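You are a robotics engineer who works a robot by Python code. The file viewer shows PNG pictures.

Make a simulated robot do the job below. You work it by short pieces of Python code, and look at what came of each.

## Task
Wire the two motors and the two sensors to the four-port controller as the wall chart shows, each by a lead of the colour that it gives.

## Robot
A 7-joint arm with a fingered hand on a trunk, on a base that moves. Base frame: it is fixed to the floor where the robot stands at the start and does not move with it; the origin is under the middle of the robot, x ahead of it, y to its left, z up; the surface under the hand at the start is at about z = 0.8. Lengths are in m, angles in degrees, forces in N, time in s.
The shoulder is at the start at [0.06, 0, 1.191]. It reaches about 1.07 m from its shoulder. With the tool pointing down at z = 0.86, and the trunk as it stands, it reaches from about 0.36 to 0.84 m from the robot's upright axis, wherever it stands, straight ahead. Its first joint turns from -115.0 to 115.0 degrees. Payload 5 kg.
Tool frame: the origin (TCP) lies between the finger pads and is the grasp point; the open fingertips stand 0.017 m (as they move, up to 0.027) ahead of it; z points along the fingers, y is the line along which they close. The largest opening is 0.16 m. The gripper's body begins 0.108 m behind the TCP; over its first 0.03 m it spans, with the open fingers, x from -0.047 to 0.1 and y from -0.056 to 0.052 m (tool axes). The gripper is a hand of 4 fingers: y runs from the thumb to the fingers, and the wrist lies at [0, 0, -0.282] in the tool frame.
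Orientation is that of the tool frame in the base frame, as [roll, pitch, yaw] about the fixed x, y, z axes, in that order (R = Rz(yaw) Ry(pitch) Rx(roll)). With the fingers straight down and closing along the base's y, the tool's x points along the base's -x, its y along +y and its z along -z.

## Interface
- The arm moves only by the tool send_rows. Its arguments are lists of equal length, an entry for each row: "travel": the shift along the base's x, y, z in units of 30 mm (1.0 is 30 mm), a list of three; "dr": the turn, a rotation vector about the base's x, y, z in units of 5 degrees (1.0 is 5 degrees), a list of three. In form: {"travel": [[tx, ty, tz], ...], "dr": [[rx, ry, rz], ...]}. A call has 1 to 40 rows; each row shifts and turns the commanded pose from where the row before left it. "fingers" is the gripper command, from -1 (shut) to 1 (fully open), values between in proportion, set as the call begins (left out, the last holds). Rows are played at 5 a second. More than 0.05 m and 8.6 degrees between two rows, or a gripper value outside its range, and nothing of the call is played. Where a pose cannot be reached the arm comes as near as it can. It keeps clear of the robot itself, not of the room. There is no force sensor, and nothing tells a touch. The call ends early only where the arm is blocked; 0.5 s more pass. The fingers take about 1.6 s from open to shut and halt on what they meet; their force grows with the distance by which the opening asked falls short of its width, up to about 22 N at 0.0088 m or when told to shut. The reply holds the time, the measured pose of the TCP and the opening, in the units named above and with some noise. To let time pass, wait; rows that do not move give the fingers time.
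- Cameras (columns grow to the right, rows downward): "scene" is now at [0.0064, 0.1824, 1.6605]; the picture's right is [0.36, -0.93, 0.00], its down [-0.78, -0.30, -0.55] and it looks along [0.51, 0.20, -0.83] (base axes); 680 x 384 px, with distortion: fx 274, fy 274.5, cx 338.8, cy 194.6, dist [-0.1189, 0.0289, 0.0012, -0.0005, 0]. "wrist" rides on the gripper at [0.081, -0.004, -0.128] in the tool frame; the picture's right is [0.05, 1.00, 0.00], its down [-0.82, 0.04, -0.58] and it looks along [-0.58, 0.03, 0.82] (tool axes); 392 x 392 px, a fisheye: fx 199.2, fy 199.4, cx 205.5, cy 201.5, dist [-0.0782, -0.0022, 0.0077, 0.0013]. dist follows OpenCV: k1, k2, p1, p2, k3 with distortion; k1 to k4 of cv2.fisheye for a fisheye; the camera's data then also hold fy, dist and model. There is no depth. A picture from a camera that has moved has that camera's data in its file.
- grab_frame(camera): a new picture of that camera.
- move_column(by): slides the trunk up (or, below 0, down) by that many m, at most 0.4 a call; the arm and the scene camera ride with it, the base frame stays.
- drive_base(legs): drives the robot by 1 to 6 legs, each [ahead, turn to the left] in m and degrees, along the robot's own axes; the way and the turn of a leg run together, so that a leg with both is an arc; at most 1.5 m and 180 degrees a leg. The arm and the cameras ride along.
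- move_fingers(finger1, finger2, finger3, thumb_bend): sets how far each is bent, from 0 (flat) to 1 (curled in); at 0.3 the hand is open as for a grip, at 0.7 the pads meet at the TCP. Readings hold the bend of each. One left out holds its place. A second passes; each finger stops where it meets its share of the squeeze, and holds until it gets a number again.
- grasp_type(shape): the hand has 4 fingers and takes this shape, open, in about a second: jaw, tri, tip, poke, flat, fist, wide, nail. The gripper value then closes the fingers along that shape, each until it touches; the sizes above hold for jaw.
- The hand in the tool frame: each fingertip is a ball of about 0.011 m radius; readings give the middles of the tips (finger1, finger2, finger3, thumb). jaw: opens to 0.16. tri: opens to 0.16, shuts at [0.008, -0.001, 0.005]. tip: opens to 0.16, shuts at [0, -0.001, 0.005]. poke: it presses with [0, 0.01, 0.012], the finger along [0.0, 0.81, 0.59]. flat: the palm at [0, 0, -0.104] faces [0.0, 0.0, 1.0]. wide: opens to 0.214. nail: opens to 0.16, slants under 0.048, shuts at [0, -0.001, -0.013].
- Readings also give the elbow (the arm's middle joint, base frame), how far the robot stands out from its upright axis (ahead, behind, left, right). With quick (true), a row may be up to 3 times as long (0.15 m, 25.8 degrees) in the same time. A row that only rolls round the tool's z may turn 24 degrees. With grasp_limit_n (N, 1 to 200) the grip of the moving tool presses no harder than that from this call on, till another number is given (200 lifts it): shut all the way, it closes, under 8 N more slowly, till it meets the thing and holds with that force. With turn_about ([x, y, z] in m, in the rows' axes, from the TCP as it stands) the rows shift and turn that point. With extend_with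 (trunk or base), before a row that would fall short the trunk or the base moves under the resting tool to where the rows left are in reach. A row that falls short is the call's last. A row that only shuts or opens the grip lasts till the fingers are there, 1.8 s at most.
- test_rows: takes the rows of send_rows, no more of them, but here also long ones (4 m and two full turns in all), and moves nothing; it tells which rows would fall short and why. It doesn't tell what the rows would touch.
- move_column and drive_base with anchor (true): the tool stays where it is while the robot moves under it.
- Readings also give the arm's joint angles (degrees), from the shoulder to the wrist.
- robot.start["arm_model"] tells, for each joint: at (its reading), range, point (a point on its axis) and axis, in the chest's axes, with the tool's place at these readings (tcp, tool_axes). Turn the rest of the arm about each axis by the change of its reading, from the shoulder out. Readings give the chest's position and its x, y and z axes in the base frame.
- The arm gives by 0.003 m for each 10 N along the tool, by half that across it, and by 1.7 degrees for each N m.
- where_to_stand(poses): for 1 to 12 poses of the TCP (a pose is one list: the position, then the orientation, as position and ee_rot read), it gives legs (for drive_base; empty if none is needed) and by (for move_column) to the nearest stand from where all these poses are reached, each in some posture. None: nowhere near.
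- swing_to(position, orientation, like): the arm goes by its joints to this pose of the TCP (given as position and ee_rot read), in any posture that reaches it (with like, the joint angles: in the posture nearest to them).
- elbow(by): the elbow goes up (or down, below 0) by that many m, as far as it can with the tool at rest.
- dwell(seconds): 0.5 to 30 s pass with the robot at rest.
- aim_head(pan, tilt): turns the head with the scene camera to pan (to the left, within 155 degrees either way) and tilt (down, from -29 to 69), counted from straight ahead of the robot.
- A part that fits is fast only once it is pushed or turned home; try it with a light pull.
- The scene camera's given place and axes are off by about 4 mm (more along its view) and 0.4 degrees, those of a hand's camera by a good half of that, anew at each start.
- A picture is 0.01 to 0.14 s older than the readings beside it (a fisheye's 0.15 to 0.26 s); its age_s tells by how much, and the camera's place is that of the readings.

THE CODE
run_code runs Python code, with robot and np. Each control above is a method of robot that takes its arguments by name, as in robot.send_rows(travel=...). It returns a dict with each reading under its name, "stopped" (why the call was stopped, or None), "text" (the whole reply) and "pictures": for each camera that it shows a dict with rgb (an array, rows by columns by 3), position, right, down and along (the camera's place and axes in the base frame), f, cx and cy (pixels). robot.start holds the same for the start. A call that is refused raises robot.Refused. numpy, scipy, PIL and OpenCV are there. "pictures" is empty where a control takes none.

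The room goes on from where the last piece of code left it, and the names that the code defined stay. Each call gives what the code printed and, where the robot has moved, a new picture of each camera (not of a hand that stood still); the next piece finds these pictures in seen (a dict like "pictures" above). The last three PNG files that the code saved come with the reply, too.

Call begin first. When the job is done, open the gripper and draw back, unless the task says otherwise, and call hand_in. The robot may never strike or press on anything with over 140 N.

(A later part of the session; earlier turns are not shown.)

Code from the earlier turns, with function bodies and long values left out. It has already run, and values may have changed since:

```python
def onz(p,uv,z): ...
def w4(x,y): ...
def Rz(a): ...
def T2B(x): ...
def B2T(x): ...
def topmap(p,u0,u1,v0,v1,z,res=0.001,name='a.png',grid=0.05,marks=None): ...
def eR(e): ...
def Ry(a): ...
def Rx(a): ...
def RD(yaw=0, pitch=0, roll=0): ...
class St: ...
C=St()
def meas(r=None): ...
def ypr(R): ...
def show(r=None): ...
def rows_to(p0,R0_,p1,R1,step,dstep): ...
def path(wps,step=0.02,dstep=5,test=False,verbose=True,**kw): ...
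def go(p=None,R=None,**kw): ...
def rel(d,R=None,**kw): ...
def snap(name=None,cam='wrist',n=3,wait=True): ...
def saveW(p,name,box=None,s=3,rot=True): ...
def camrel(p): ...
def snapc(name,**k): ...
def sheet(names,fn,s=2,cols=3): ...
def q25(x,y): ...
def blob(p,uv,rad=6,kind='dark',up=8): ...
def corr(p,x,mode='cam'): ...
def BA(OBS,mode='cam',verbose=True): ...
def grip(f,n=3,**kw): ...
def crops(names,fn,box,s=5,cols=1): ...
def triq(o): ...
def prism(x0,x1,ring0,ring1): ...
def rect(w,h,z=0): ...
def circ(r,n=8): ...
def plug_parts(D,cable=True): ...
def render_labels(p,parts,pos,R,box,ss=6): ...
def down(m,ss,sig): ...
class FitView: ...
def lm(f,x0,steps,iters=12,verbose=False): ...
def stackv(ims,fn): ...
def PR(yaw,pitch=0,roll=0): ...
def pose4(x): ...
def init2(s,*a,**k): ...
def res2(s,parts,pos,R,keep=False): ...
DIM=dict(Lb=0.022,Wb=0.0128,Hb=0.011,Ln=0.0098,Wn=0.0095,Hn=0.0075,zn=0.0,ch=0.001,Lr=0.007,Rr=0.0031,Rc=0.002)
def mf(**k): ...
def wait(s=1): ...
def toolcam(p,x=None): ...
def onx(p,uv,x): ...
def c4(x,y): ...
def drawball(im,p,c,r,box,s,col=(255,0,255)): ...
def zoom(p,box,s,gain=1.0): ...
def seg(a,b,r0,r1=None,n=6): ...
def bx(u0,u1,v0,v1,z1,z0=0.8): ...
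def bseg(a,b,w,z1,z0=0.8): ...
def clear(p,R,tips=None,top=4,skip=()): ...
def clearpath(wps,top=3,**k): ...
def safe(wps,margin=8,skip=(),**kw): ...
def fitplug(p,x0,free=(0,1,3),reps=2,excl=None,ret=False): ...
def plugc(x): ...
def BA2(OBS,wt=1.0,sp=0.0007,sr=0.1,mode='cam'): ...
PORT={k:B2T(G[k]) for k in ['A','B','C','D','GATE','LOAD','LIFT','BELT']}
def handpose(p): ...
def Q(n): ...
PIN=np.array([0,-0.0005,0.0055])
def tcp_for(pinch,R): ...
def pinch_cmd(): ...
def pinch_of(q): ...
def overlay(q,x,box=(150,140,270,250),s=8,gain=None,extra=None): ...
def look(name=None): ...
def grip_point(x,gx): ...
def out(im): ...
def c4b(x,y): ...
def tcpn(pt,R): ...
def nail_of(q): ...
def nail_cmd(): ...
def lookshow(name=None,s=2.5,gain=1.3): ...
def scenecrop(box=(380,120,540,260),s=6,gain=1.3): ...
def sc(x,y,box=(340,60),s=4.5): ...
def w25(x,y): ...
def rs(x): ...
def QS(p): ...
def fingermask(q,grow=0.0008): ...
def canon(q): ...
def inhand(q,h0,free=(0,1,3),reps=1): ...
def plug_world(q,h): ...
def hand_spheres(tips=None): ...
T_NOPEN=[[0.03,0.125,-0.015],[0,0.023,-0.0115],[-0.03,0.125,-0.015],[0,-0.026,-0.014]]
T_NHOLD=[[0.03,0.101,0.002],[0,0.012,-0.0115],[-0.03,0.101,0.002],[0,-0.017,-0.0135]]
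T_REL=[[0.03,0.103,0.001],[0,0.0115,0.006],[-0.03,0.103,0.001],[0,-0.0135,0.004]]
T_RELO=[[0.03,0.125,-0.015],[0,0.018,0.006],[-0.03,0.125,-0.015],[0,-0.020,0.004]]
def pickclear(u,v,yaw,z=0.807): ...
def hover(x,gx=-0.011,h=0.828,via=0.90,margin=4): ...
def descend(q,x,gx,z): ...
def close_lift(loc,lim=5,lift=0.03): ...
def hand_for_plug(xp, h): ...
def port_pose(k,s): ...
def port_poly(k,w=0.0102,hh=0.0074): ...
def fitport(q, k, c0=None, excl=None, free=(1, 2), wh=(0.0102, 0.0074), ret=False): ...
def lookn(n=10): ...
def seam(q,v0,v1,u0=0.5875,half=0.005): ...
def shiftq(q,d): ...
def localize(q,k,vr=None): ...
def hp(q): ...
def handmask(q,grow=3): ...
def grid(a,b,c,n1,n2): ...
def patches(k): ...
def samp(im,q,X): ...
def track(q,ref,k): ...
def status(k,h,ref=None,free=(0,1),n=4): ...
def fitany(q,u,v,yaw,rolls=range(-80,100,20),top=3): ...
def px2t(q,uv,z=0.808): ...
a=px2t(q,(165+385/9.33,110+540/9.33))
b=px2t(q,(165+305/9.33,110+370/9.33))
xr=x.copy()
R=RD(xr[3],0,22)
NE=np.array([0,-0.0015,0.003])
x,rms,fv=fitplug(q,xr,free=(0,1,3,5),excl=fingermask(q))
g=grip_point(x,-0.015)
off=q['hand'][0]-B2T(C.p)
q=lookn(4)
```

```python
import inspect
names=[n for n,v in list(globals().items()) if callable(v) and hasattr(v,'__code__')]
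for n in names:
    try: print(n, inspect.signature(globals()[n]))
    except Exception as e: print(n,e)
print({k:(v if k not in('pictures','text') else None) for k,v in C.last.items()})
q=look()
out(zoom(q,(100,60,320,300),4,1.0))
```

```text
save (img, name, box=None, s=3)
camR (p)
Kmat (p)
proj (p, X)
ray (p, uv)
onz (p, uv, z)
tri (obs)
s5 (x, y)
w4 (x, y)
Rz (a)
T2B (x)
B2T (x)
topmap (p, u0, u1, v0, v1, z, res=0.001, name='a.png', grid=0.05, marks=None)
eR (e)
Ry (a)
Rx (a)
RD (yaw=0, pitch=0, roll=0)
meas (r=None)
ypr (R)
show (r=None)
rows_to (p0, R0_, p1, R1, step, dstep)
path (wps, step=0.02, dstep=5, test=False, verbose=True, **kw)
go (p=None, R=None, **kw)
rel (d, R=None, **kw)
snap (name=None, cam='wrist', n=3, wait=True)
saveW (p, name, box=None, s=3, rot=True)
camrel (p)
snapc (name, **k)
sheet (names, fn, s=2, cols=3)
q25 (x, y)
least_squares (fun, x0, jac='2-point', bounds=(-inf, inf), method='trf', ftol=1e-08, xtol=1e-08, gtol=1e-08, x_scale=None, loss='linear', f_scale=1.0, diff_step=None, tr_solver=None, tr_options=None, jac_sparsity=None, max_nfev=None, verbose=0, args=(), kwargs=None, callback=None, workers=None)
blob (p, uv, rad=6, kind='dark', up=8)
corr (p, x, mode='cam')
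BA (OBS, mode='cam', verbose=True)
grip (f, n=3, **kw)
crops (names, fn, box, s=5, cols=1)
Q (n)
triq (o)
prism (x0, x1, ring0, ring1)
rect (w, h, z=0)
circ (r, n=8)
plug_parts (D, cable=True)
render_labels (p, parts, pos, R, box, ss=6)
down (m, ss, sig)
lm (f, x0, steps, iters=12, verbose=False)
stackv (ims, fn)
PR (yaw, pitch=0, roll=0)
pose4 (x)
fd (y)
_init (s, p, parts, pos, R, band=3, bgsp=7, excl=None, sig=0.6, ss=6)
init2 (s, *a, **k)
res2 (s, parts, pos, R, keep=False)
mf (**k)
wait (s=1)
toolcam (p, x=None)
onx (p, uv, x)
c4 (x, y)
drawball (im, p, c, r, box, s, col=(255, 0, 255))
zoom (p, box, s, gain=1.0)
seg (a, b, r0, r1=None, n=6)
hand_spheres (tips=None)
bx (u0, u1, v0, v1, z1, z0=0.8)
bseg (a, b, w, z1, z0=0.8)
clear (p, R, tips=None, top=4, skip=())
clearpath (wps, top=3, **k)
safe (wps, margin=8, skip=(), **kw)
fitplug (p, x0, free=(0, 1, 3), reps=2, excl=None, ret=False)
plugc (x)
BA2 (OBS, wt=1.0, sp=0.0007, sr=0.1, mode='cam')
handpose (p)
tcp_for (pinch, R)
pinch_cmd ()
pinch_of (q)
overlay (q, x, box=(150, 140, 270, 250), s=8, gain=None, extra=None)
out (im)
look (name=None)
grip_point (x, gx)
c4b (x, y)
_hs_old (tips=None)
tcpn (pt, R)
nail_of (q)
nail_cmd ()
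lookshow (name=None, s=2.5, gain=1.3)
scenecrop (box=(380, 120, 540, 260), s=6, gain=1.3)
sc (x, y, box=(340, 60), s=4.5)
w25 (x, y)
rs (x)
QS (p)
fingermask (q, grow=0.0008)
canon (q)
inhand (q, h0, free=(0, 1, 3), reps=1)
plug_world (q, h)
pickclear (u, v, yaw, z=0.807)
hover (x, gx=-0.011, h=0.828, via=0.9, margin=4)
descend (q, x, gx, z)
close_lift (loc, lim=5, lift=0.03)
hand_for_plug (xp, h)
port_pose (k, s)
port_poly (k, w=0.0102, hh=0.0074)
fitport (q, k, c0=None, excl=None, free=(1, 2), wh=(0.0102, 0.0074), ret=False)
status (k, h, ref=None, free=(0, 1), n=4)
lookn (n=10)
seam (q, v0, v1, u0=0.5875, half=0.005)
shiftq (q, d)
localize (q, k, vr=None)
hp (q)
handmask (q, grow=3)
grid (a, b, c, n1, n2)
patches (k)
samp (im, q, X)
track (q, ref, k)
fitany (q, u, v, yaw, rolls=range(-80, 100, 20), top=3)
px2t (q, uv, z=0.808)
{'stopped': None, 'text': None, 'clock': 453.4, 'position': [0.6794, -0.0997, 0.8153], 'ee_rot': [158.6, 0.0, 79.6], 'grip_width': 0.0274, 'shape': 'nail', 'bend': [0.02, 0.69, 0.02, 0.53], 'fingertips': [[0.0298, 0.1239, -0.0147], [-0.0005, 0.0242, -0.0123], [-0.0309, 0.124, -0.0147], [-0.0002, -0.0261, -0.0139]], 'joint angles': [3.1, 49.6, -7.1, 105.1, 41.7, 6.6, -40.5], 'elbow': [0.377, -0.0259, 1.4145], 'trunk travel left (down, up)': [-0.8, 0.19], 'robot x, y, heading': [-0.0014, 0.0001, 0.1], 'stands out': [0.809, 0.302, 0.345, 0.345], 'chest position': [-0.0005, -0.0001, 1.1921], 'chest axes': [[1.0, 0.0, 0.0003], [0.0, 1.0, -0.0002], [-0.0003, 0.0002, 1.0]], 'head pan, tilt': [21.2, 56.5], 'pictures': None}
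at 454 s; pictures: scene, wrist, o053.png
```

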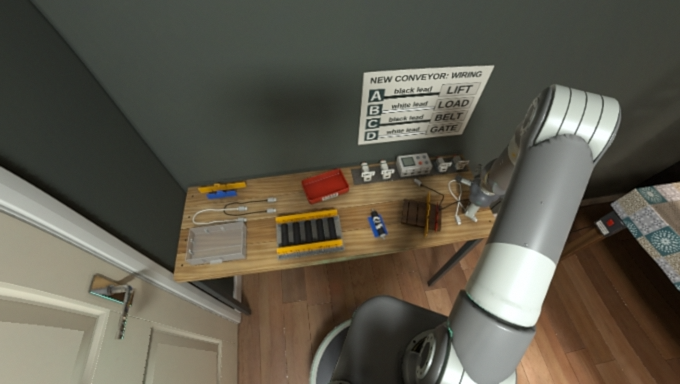

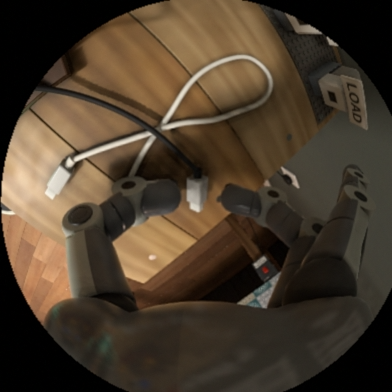

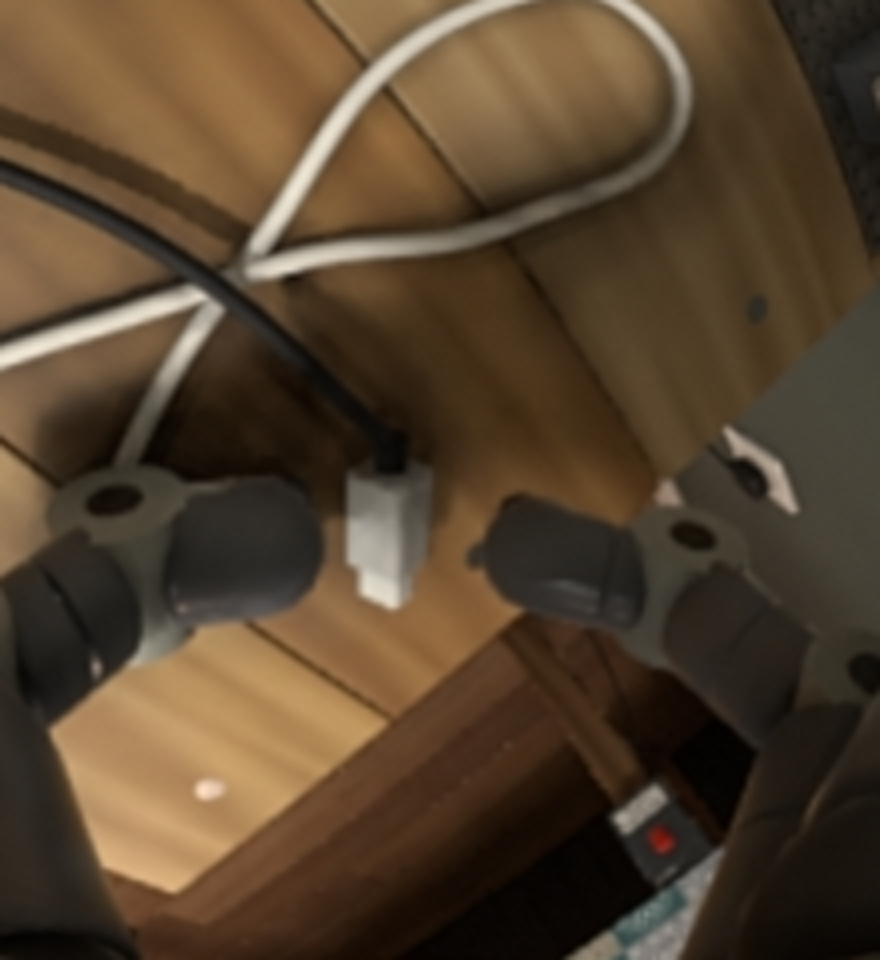

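```python
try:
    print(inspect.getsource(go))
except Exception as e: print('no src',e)
import dis,io
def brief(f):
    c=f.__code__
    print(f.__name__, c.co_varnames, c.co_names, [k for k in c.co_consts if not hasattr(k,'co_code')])
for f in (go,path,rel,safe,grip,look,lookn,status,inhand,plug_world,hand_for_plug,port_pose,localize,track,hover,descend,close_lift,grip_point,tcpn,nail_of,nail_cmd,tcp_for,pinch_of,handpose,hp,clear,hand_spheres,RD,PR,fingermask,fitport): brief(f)
print(NE,PIN,T_NOPEN,T_NHOLD,T_REL,T_RELO,DIM,PORT,sep='\n')
print(B2T(C.p), ypr(C.R), nail_cmd(), nail_of(q))
```

```text
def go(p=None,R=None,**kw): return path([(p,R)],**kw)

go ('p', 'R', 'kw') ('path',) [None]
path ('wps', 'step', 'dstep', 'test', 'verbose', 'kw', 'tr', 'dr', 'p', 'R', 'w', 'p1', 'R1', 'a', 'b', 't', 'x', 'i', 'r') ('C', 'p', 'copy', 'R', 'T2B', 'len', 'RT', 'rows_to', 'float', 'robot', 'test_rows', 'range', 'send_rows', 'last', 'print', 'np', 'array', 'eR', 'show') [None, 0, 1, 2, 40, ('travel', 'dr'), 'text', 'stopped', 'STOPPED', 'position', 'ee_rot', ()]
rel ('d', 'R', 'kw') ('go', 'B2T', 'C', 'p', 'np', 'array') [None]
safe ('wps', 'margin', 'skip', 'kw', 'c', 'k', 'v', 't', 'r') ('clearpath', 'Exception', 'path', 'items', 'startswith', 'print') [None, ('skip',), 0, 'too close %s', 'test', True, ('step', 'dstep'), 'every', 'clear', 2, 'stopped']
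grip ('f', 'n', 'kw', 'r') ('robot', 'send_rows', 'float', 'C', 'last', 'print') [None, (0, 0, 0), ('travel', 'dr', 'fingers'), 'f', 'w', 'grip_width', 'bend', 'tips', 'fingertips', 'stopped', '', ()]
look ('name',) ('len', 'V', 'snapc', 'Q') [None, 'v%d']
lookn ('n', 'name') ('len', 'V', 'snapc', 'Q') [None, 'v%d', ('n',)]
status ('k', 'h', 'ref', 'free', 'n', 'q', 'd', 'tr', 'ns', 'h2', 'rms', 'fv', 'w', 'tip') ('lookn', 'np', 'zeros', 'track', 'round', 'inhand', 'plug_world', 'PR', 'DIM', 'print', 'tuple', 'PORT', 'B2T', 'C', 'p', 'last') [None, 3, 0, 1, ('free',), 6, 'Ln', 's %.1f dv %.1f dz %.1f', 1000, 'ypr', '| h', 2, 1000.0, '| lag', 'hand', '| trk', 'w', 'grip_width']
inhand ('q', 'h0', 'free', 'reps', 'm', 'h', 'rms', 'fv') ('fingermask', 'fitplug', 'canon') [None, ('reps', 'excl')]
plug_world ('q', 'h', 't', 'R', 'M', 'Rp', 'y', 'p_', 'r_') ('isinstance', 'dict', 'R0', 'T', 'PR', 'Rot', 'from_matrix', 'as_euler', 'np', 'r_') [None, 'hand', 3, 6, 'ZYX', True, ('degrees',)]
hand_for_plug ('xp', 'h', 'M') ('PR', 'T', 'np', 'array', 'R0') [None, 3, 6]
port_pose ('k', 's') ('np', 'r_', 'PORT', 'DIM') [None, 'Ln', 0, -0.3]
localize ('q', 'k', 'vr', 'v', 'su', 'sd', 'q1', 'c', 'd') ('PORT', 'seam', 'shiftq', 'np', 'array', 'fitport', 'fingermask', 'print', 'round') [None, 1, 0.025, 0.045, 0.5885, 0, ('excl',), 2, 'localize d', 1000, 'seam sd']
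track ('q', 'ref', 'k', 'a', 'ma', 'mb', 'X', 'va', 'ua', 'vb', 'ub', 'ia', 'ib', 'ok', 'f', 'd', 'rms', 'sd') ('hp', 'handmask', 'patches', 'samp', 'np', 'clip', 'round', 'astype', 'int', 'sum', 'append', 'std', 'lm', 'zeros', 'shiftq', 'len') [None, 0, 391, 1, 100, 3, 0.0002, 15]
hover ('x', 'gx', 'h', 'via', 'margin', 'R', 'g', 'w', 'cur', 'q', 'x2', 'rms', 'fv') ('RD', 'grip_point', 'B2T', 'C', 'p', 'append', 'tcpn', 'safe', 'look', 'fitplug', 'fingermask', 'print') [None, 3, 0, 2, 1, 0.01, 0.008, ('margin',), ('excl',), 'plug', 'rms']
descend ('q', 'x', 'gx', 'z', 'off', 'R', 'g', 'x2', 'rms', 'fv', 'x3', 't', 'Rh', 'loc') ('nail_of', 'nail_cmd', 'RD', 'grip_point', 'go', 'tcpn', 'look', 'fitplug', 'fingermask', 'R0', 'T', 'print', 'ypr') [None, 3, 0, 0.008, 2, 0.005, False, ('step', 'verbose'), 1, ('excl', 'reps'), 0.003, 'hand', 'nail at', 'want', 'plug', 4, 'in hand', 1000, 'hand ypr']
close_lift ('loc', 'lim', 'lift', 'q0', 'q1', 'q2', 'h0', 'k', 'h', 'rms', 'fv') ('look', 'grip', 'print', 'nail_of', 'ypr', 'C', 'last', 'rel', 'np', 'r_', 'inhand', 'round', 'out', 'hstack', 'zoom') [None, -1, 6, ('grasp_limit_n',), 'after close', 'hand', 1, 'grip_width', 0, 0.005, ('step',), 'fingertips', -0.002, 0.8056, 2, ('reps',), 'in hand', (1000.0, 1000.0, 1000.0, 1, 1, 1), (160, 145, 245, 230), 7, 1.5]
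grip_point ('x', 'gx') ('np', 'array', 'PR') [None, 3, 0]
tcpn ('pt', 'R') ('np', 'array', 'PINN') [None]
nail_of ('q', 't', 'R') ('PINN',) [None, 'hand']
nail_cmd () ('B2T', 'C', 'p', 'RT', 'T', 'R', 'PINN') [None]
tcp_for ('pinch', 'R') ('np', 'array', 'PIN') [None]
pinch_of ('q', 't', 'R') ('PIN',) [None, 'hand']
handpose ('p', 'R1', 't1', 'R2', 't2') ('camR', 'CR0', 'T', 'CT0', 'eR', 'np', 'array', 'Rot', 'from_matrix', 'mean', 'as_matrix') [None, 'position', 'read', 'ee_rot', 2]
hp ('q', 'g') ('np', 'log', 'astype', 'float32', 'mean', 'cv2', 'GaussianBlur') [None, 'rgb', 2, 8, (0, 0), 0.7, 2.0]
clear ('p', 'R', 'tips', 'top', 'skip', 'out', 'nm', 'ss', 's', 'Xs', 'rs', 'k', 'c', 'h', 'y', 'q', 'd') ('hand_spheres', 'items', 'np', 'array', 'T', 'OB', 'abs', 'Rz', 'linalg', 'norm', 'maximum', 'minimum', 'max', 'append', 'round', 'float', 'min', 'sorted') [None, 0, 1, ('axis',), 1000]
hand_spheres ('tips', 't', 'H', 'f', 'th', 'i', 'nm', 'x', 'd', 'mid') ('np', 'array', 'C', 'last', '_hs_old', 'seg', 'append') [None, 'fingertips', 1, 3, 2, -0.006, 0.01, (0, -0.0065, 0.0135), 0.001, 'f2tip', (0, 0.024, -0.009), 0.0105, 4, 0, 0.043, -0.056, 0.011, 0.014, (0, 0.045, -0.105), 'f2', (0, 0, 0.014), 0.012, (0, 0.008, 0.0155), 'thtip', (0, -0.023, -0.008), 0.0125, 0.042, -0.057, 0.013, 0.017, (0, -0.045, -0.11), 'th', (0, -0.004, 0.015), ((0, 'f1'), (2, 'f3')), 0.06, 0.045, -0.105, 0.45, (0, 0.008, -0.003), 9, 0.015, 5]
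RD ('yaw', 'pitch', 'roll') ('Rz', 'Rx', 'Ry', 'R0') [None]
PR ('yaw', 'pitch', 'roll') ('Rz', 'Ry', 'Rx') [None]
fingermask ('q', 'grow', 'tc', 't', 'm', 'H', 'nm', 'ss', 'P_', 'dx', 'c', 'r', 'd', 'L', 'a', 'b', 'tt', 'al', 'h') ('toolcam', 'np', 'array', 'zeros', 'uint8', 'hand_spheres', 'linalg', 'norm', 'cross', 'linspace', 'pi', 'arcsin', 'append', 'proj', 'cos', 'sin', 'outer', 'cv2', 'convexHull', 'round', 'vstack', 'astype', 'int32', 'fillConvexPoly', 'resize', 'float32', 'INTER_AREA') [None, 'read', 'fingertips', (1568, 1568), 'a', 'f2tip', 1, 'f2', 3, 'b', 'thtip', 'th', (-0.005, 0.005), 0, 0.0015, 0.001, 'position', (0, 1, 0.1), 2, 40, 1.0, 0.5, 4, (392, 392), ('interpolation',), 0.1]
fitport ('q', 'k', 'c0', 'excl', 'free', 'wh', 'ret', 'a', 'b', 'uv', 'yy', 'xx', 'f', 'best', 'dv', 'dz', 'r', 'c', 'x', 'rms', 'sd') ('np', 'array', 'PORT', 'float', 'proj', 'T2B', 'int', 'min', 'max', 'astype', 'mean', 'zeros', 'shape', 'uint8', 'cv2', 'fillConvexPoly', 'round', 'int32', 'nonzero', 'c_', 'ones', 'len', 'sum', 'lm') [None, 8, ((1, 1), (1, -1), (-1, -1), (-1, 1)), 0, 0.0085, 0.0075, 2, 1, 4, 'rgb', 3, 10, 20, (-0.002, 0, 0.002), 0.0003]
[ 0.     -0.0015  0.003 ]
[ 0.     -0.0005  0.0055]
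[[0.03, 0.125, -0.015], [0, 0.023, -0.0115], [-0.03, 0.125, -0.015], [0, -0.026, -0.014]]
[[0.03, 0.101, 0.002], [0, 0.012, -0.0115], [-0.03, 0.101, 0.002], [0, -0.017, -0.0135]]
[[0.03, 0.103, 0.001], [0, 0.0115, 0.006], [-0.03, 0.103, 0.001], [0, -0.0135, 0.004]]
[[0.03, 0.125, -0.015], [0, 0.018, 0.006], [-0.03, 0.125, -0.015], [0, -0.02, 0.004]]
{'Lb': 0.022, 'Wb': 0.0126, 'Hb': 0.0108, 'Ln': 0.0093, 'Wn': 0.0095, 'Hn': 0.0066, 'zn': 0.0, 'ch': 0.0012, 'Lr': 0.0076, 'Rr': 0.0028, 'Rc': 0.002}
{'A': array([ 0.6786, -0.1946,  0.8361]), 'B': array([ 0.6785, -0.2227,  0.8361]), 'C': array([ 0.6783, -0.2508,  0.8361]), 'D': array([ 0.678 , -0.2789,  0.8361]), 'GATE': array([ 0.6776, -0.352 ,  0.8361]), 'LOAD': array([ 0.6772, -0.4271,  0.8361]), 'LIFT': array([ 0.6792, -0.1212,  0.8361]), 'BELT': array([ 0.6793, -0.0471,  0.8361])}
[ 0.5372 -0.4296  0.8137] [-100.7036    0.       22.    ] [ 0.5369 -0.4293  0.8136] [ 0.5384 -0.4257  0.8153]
at 454 s; pictures: none, as the robot has not moved
```

```python
q0=look()
rel([0,0,-0.001],verbose=False)
grip(-1,6,grasp_limit_n=5); q1=look(); print(nail_of(q1),ypr(q1['hand'][1]),nail_cmd())
out(np.hstack([zoom(k,(150,140,255,235),7,1.4) for k in(q0,q1)]))
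```

```text
f -1 w 0.0 bend [0.2, 0.76, 0.23, 0.87] tips [[0.0302, 0.1029, 0.0012], [0.0, 0.0058, -0.0133], [-0.0298, 0.0999, 0.0019], [-0.0002, -0.014, -0.0147]] 
[ 0.5378 -0.4261  0.8106] [-130.3876    0.0257   21.9536] [ 0.5369 -0.4293  0.8126]
at 458 s; pictures: scene, wrist, o054.png
```

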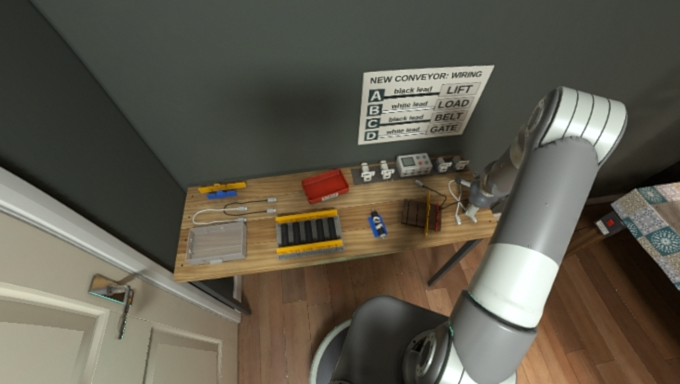

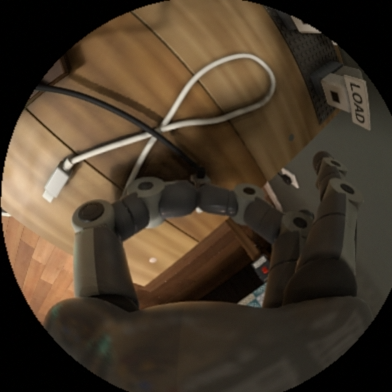

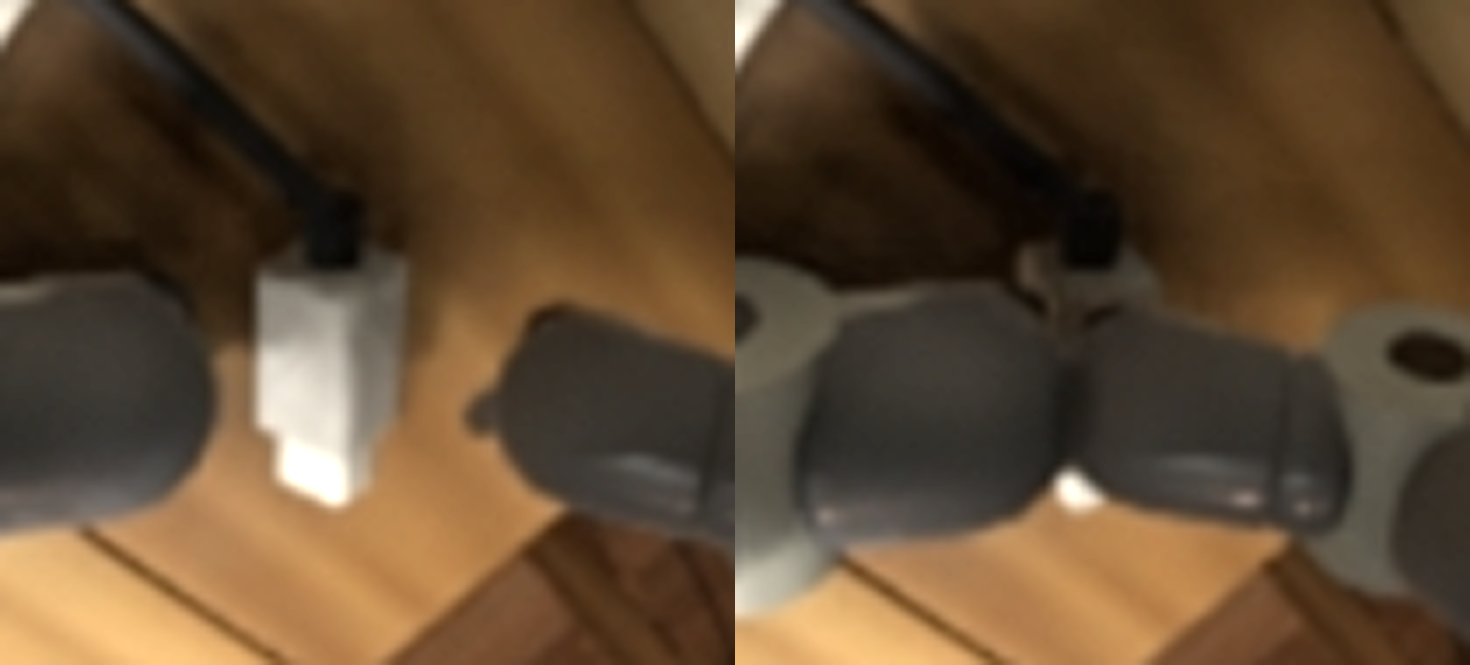

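```python
rel([0,0,0.008],step=0.003,verbose=False); q2=look(); print(C.last['fingertips'],C.last['grip_width'],nail_of(q2))
out(np.hstack([zoom(k,(150,140,255,235),7,1.6) for k in(q1,q2)]))
```

```text
[[0.0306, 0.1, 0.0023], [0.0, 0.0058, -0.0133], [-0.0298, 0.0999, 0.0019], [-0.0002, -0.014, -0.0147]] 0.0 [ 0.5369 -0.4264  0.818 ]
at 459 s; pictures: scene, wrist, o055.png
```

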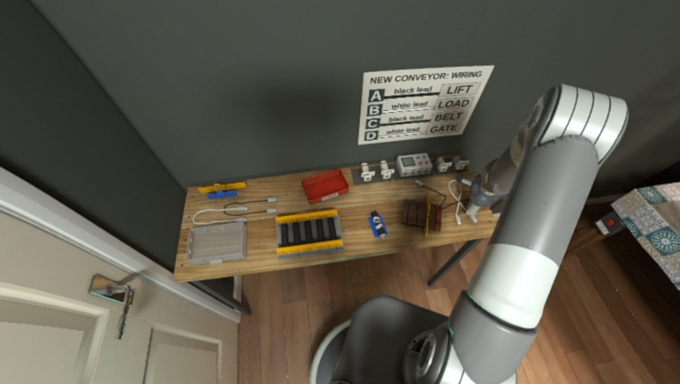

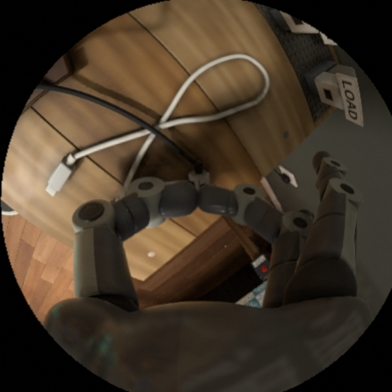

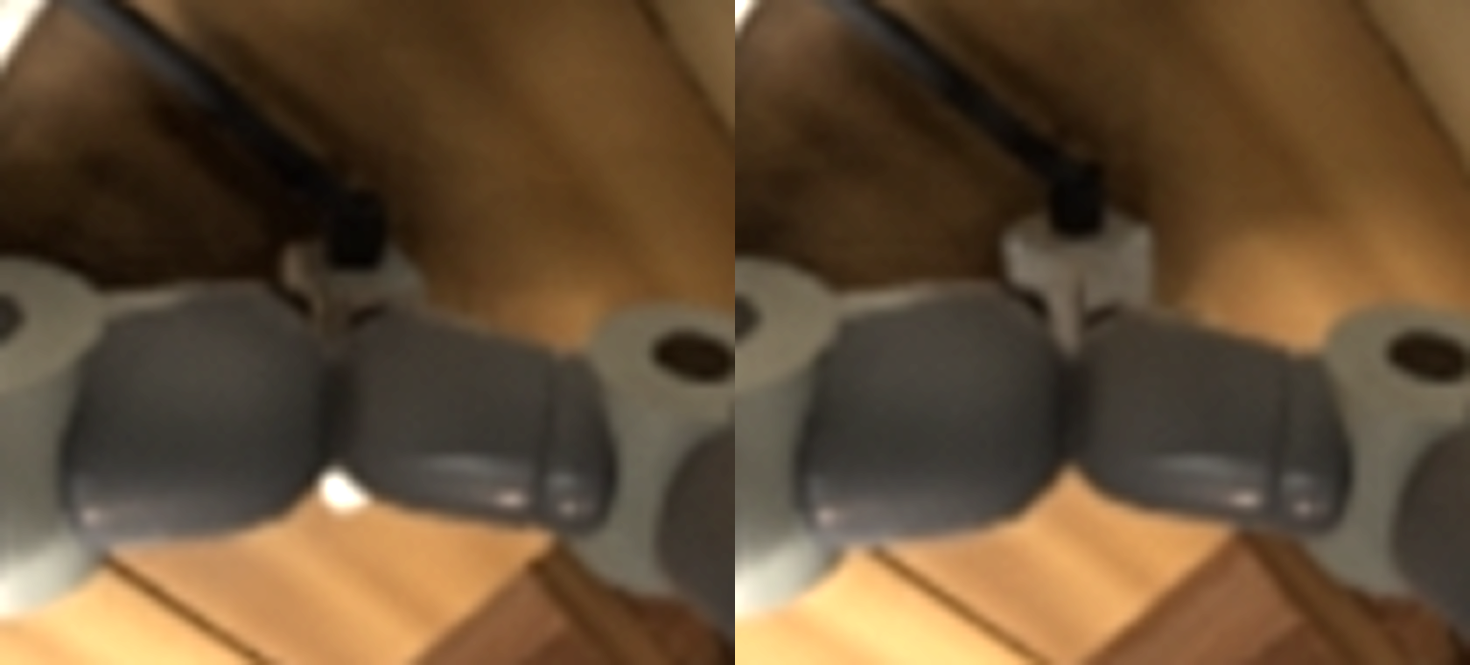

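```python
rel([0,0,0.03],step=0.006,verbose=False); grip(-0.66,3)
safe([([0.52,-0.42,0.92],None,0.01),([0.52,-0.34,0.95],RD(0,0))],margin=4,dstep=8)
qa=look(); 
im=topmap(qa,0.40,0.76,-0.50,-0.10,0.805,0.0004,None); out(im)
```

```text
f -0.66 w 0.0265 bend [0.02, 0.69, 0.02, 0.53] tips [[0.03, 0.1227, -0.013], [-0.0002, 0.024, -0.0122], [-0.0298, 0.1226, -0.0135], [-0.0005, -0.0264, -0.0142]] 
clear [(49.7, 'th', 'table'), (51.5, 'thtip', 'table')]
t 467.7 uvz [ 0.522  -0.3354  0.9497] ypr [ 0.1 -0.1  0.1] cmd [ 0.52 -0.34  0.95] w 0.0265 J [8.3, 35.5, 6.5, 100.2, -19.0, 51.9, -133.0] stop None
at 468 s; pictures: scene, wrist, o056.png
```

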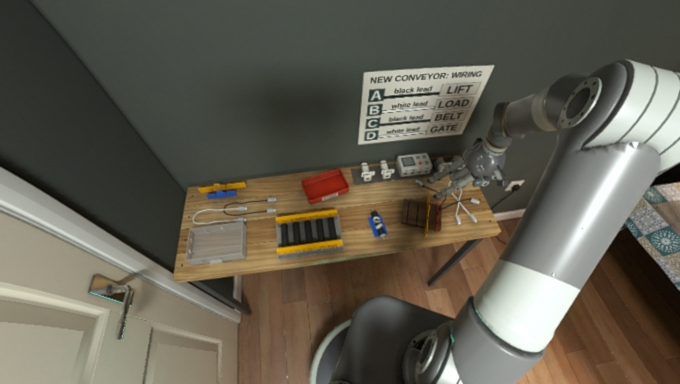

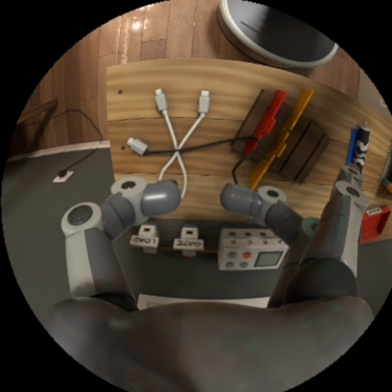

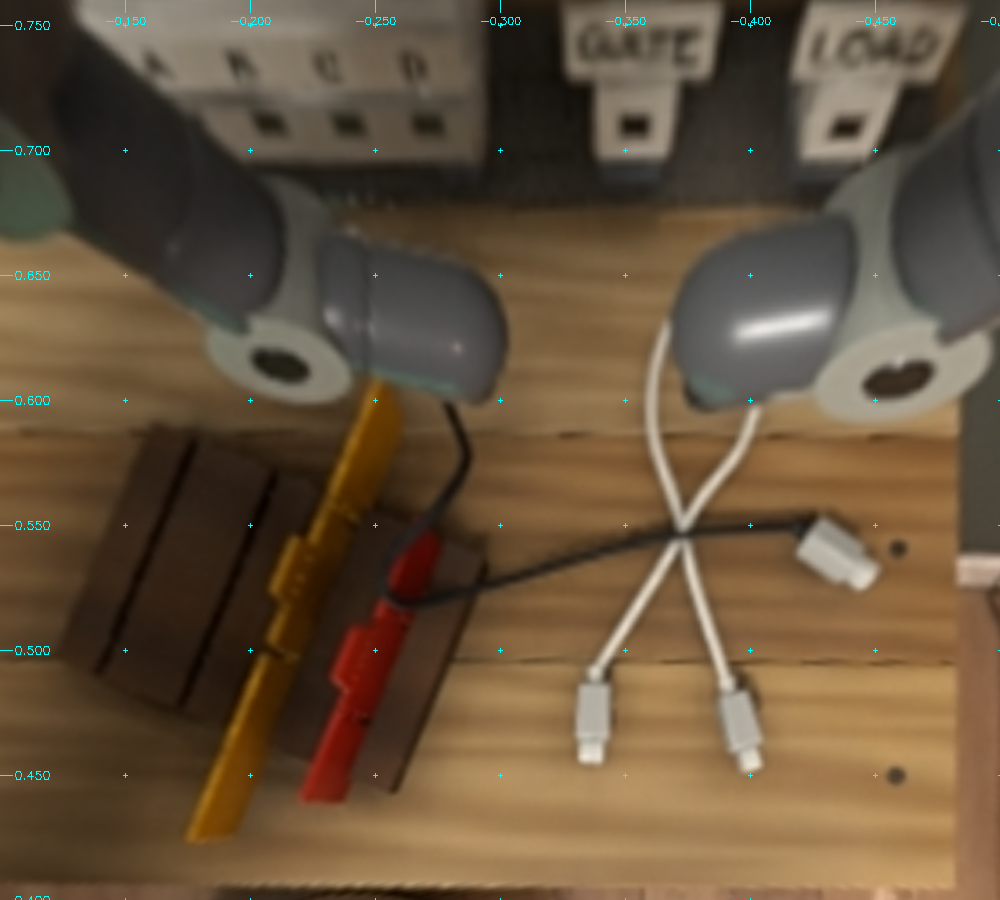

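```python
x,rms,fv=fitplug(qa,[0.463,-0.336,0.8056,180]); print(x,rms)
x[3]-=360 if x[3]>0 else 0
g=grip_point(x,-0.016); print(pickclear(g[0],g[1],x[3],0.806))
grip(-0.70,2)
safe([([0.50,-0.36,0.95],RD(-90,0)),([g[0],g[1],0.92],RD(x[3],0))],dstep=8)
q,x=hover(x,gx=-0.016,h=0.83,via=None)
out(overlay(q,x))
```

```text
[  0.4635  -0.3365   0.8056 176.7308   0.       0.    ] 9.326673851407067
(-0.0, 'th', 'rtab')
f -0.7 w 0.0237 bend [0.03, 0.7, 0.03, 0.55] tips [[0.03, 0.1227, -0.013], [-0.0003, 0.0219, -0.0118], [-0.0295, 0.1214, -0.0125], [-0.0001, -0.025, -0.0139]] 
clear [(84.6, 'th', 'rtab'), (87.4, 'thtip', 'rtab')]
t 474.4 uvz [ 0.4814 -0.3328  0.9206] ypr [176.5  -0.4  -0.1] cmd [ 0.4795 -0.3374  0.92  ] w 0.0238 J [-24.6, 41.0, -38.1, 107.6, 22.7, 51.1, 16.5] stop None
clear [(13.7, 'th', 'rtab'), (21.3, 'th', 'red')]
t 477.2 uvz [ 0.4802 -0.3343  0.8294] ypr [176.7  -0.3  -0.1] cmd [ 0.4795 -0.3379  0.83  ] w 0.0238 J [-20.0, 50.3, -31.8, 106.5, 33.3, 41.8, 12.8] stop None
plug [   0.4628   -0.336     0.8056 -183.807     0.        0.    ] rms 11.861444045744983
at 478 s; pictures: scene, wrist, o057.png
```

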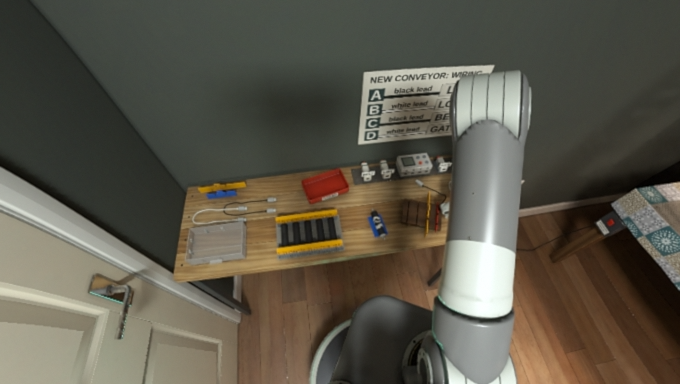

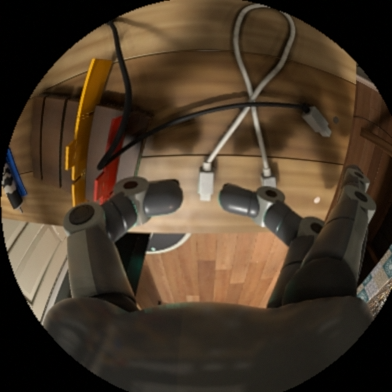

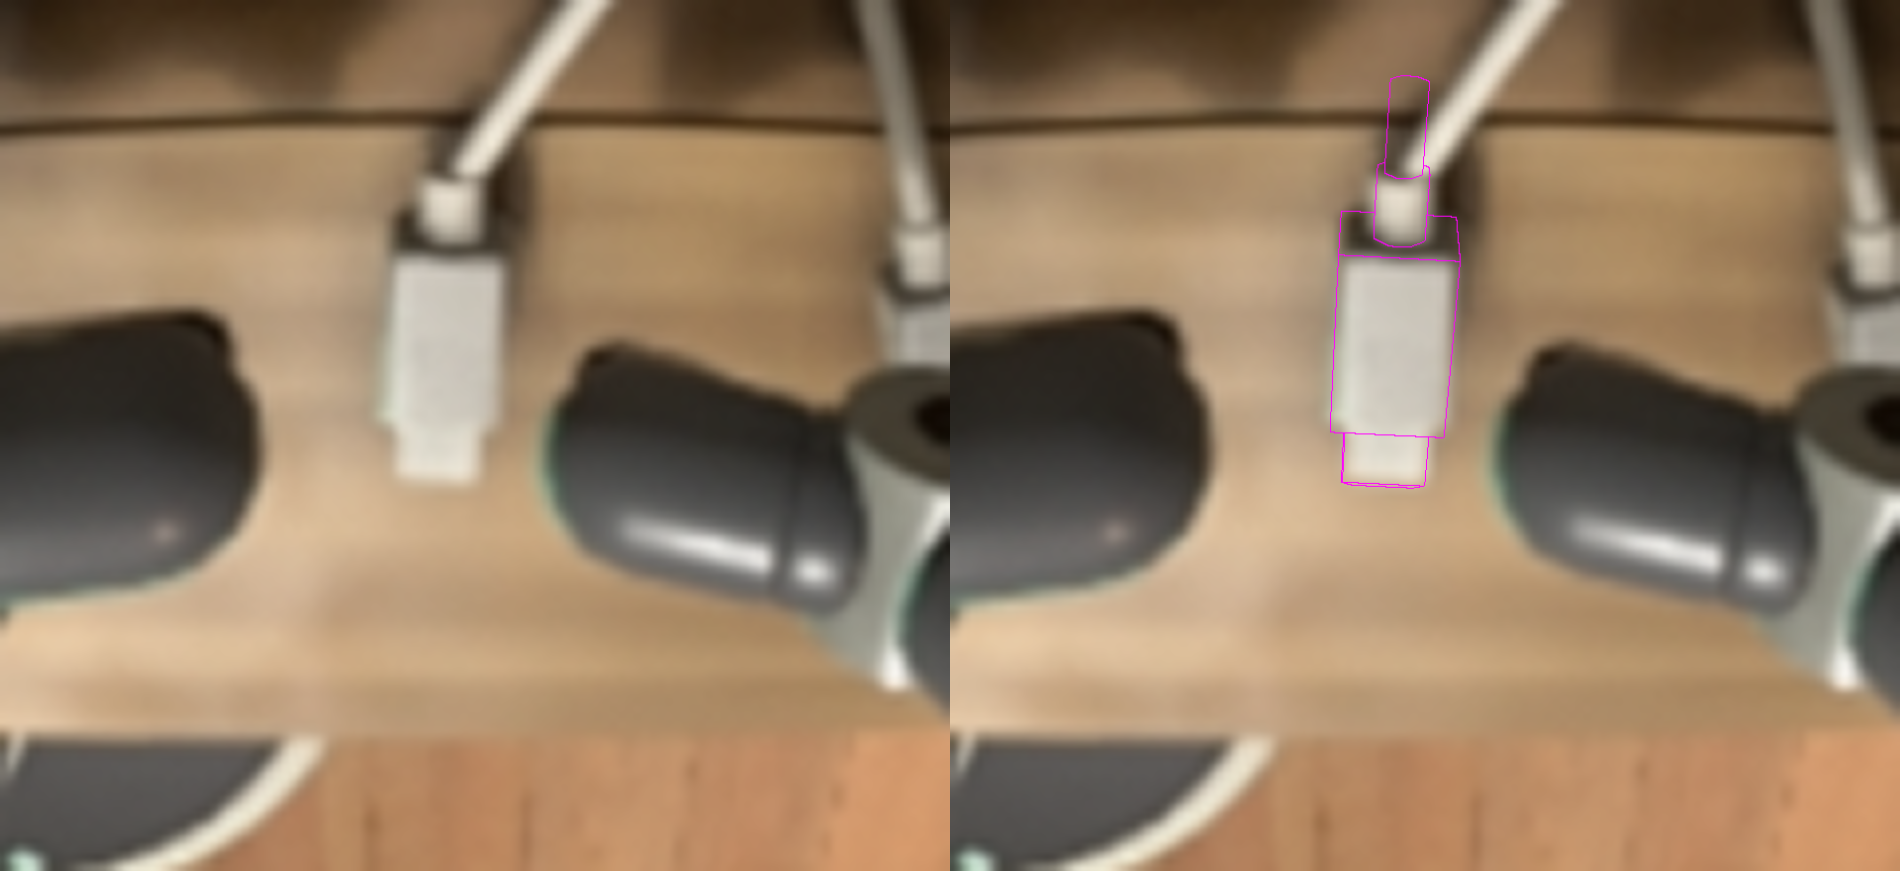

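```python
grip(-0.80,3)
g=grip_point(x,-0.016); print(clear(np.r_[g[:2],0.8065],RD(x[3],0),skip=('table',)))
q=look()
q,x,loc=descend(q,x,-0.016,0.8065)
out(overlay(q,x,s=6))
```

```text
f -0.8 w 0.0156 bend [0.03, 0.71, 0.01, 0.57] tips [[0.0296, 0.1216, -0.0134], [-0.0002, 0.018, -0.0115], [-0.0298, 0.1244, -0.0133], [0.0002, -0.0218, -0.0142]] 
[(3.7, 'th', 'rtab'), (10.0, 'th', 'rack'), (11.2, 'th', 'red'), (29.3, 'thtip', 'rack')]
nail at [ 0.4784 -0.3365  0.8066] want [ 0.4782 -0.3372  0.8065] plug [   0.4621   -0.3352    0.8056 -183.2167] in hand [16.3878 -0.7807 -0.9488] hand ypr [176.3256  -0.2526  -0.0078]
at 483 s; pictures: scene, wrist, o058.png
```

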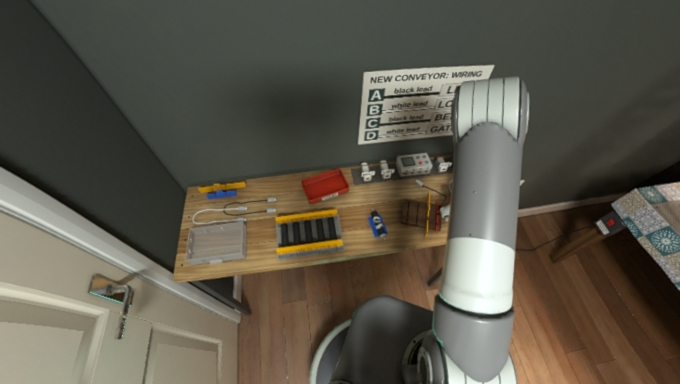

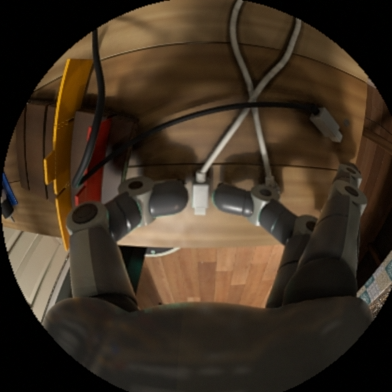

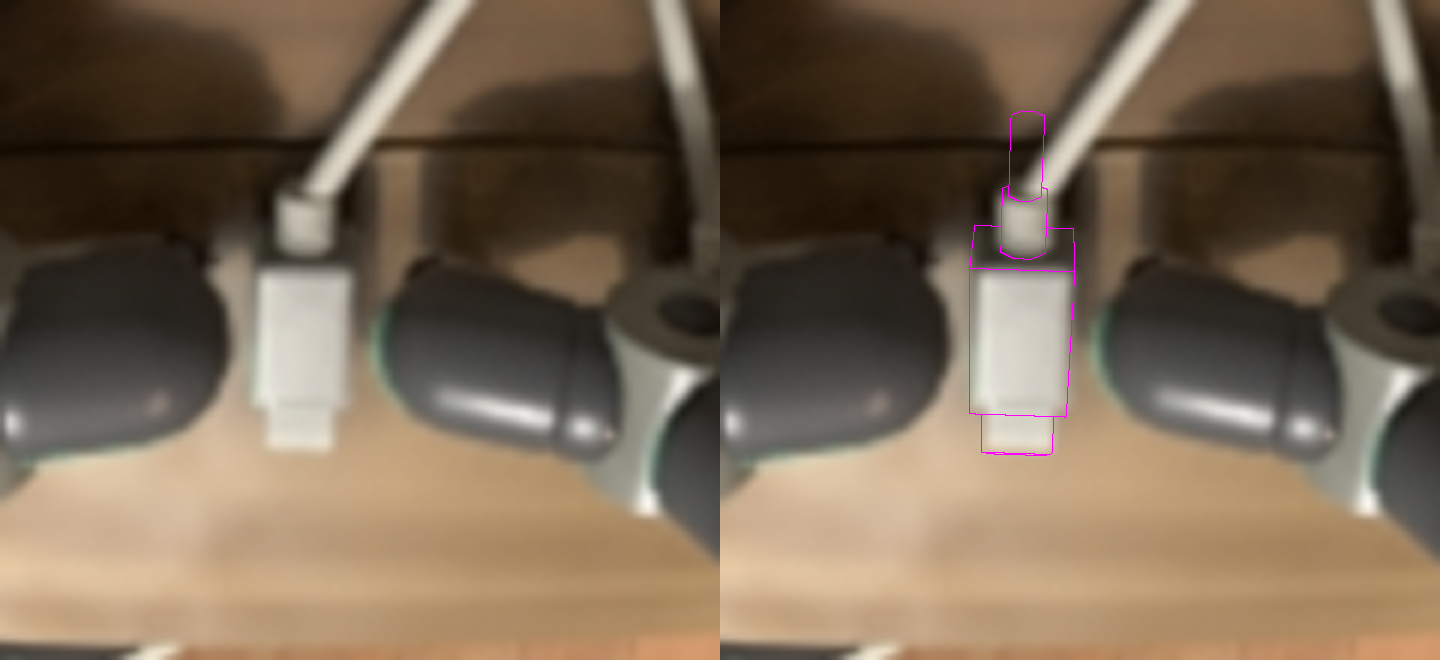

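```python
rel([0,0,-0.001],verbose=False)
h,q1,q2=close_lift(loc)
```

```text
f -1 w 0.006 bend [0.14, 0.74, 0.15, 0.59] tips [[0.0296, 0.1082, -0.0017], [0.0003, 0.0122, -0.0118], [-0.0305, 0.1093, -0.0028], [-0.0006, -0.0169, -0.0145]] 
after close [ 0.479  -0.3381  0.8064] [176.2397  -0.3324   0.6905] 0.0058
t 488.0 uvz [ 0.4781 -0.3392  0.8358] ypr [176.3  -0.3   0. ] cmd [ 0.4767 -0.3435  0.8359] w 0.0058 J [-19.6, 49.5, -32.2, 106.6, 32.4, 42.4, 13.1] stop None
[[0.0305, 0.1056, -0.0001], [0.0003, 0.0122, -0.0118], [-0.0305, 0.0999, 0.0026], [-0.0006, -0.0169, -0.0145]] 0.0058
in hand [16.5 -1.6 -0.9 -1.8  0.   0. ] 16.5
in hand [16.5 -1.6 -0.9 -1.6  0.   0. ] 14.4
at 489 s; pictures: scene, wrist, o059.png
```

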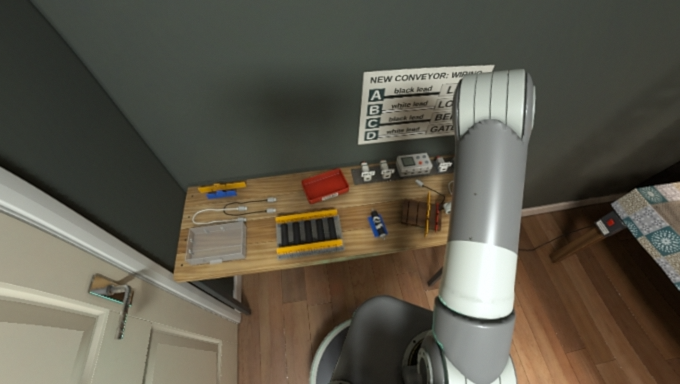

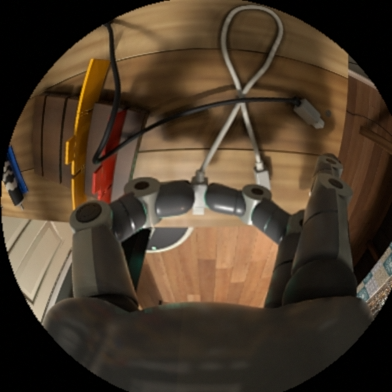

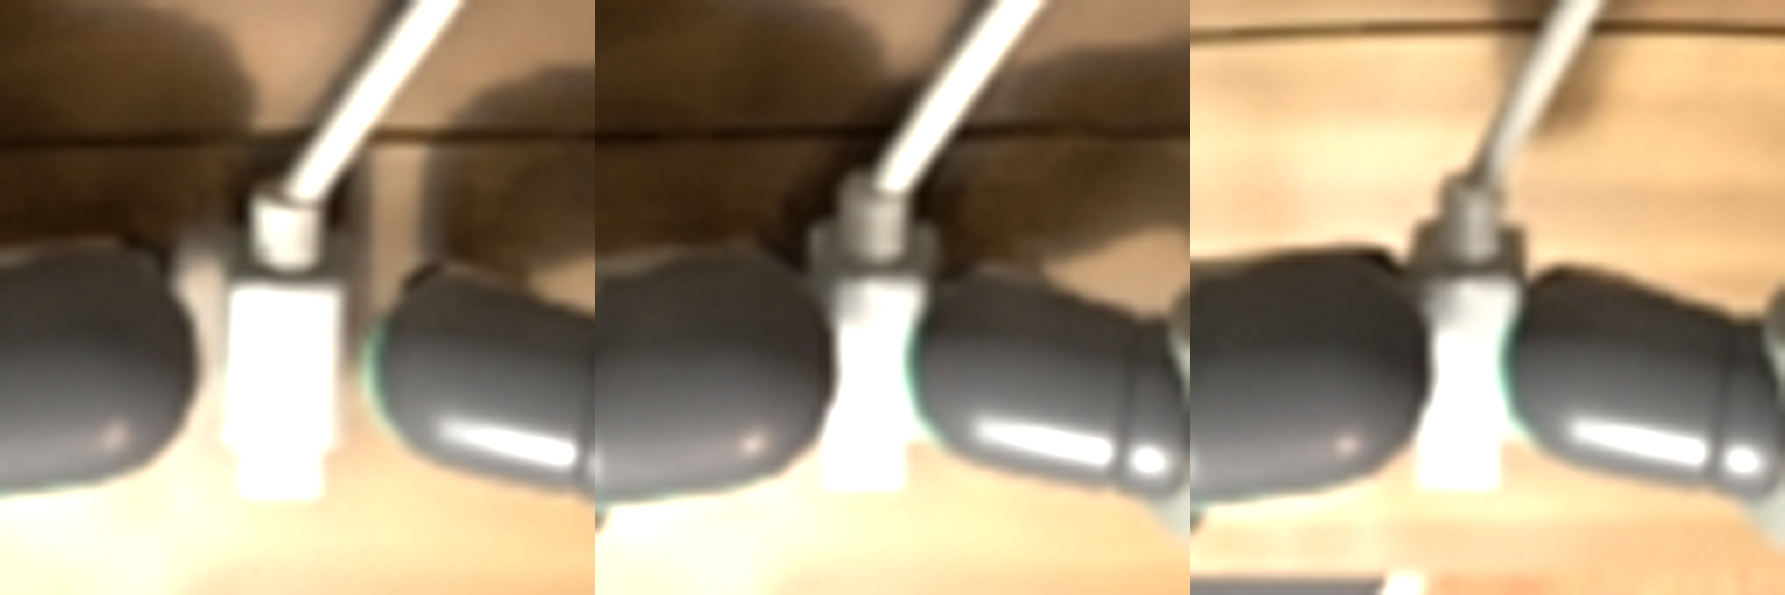

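```python
grip(-1,3,grasp_limit_n=9)
def scn(box=(380,130,530,250),s=6,gain=1.3):
    p=snap(cam='scene',wait=False); return zoom(p,box,s,gain)
safe([([0.478,-0.35,0.88],None,0.008),([0.485,-0.37,0.95],None,0.008)],margin=4)
q=look(); h,rms,fv=inhand(q,h); print(h,rms)
out(zoom(q,(60,0,392,260),3,1.2))
```

```text
f -1 w 0.0056 bend [0.16, 0.74, 0.26, 0.59] tips [[0.0307, 0.1084, -0.0009], [0.0003, 0.0122, -0.0118], [-0.0308, 0.0956, 0.0031], [-0.0003, -0.0155, -0.0144]] 
clear [(33.8, 'f3', 'table'), (37.5, 'th', 'rtab')]
t 493.1 uvz [ 0.4849 -0.3648  0.9478] ypr [176.3  -0.3  -0.1] cmd [ 0.485 -0.37   0.95 ] w 0.0048 J [-22.3, 40.5, -39.5, 103.0, 18.6, 56.7, 15.1] stop None
[ 0.0164 -0.0015 -0.0009 -0.8923  0.      0.    ] 16.358315670578914
at 494 s; pictures: scene, wrist, o060.png
```

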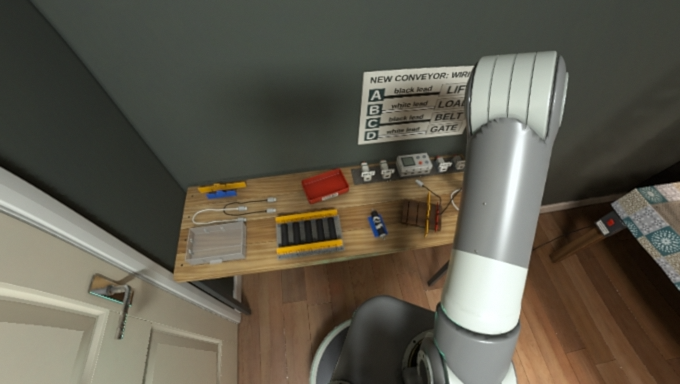

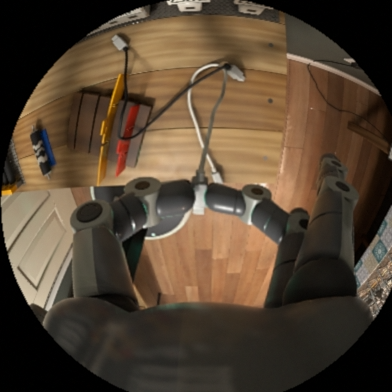

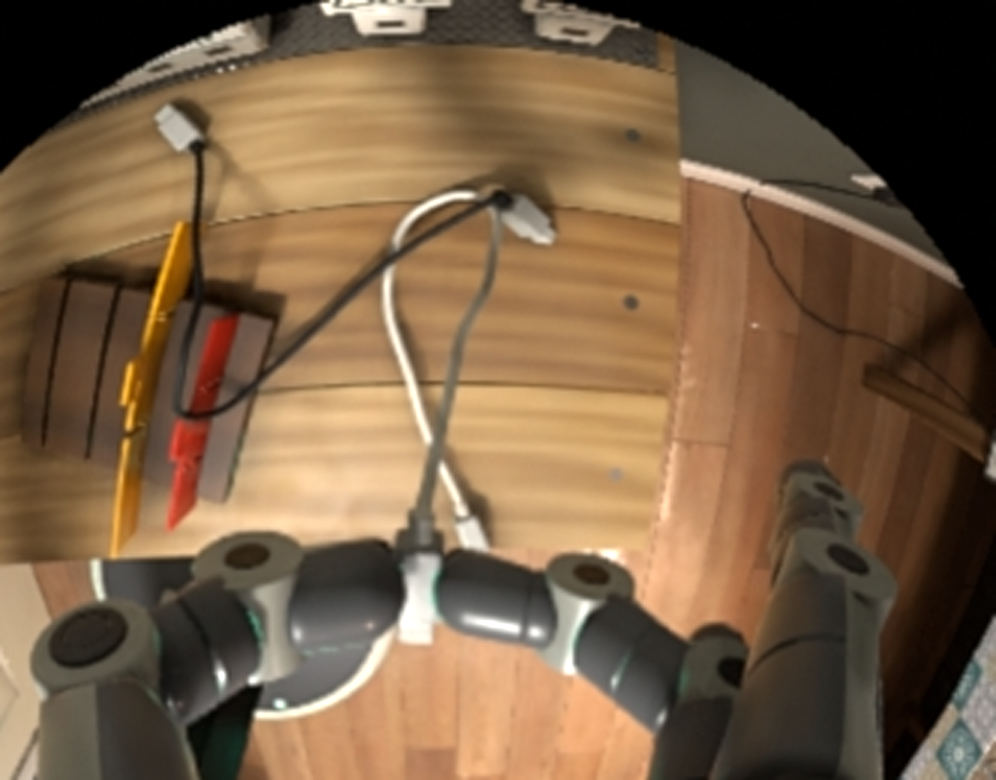

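```python
safe([([0.50,-0.45,0.97],None,0.008),([0.52,-0.47,1.04],None,0.008)],margin=4)
q=look(); 
out(zoom(q,(60,0,330,220),3.5,1.2))
```

```text
clear [(132.4, 'th', 'rtab'), (139.1, 'f3', 'table')]
t 498.1 uvz [ 0.5192 -0.4642  1.039 ] ypr [176.3  -0.3   0. ] cmd [ 0.52 -0.47  1.04] w 0.0043 J [-12.6, 44.8, -41.0, 79.5, 8.1, 78.8, 9.3] stop None
at 499 s; pictures: scene, wrist, o061.png
```

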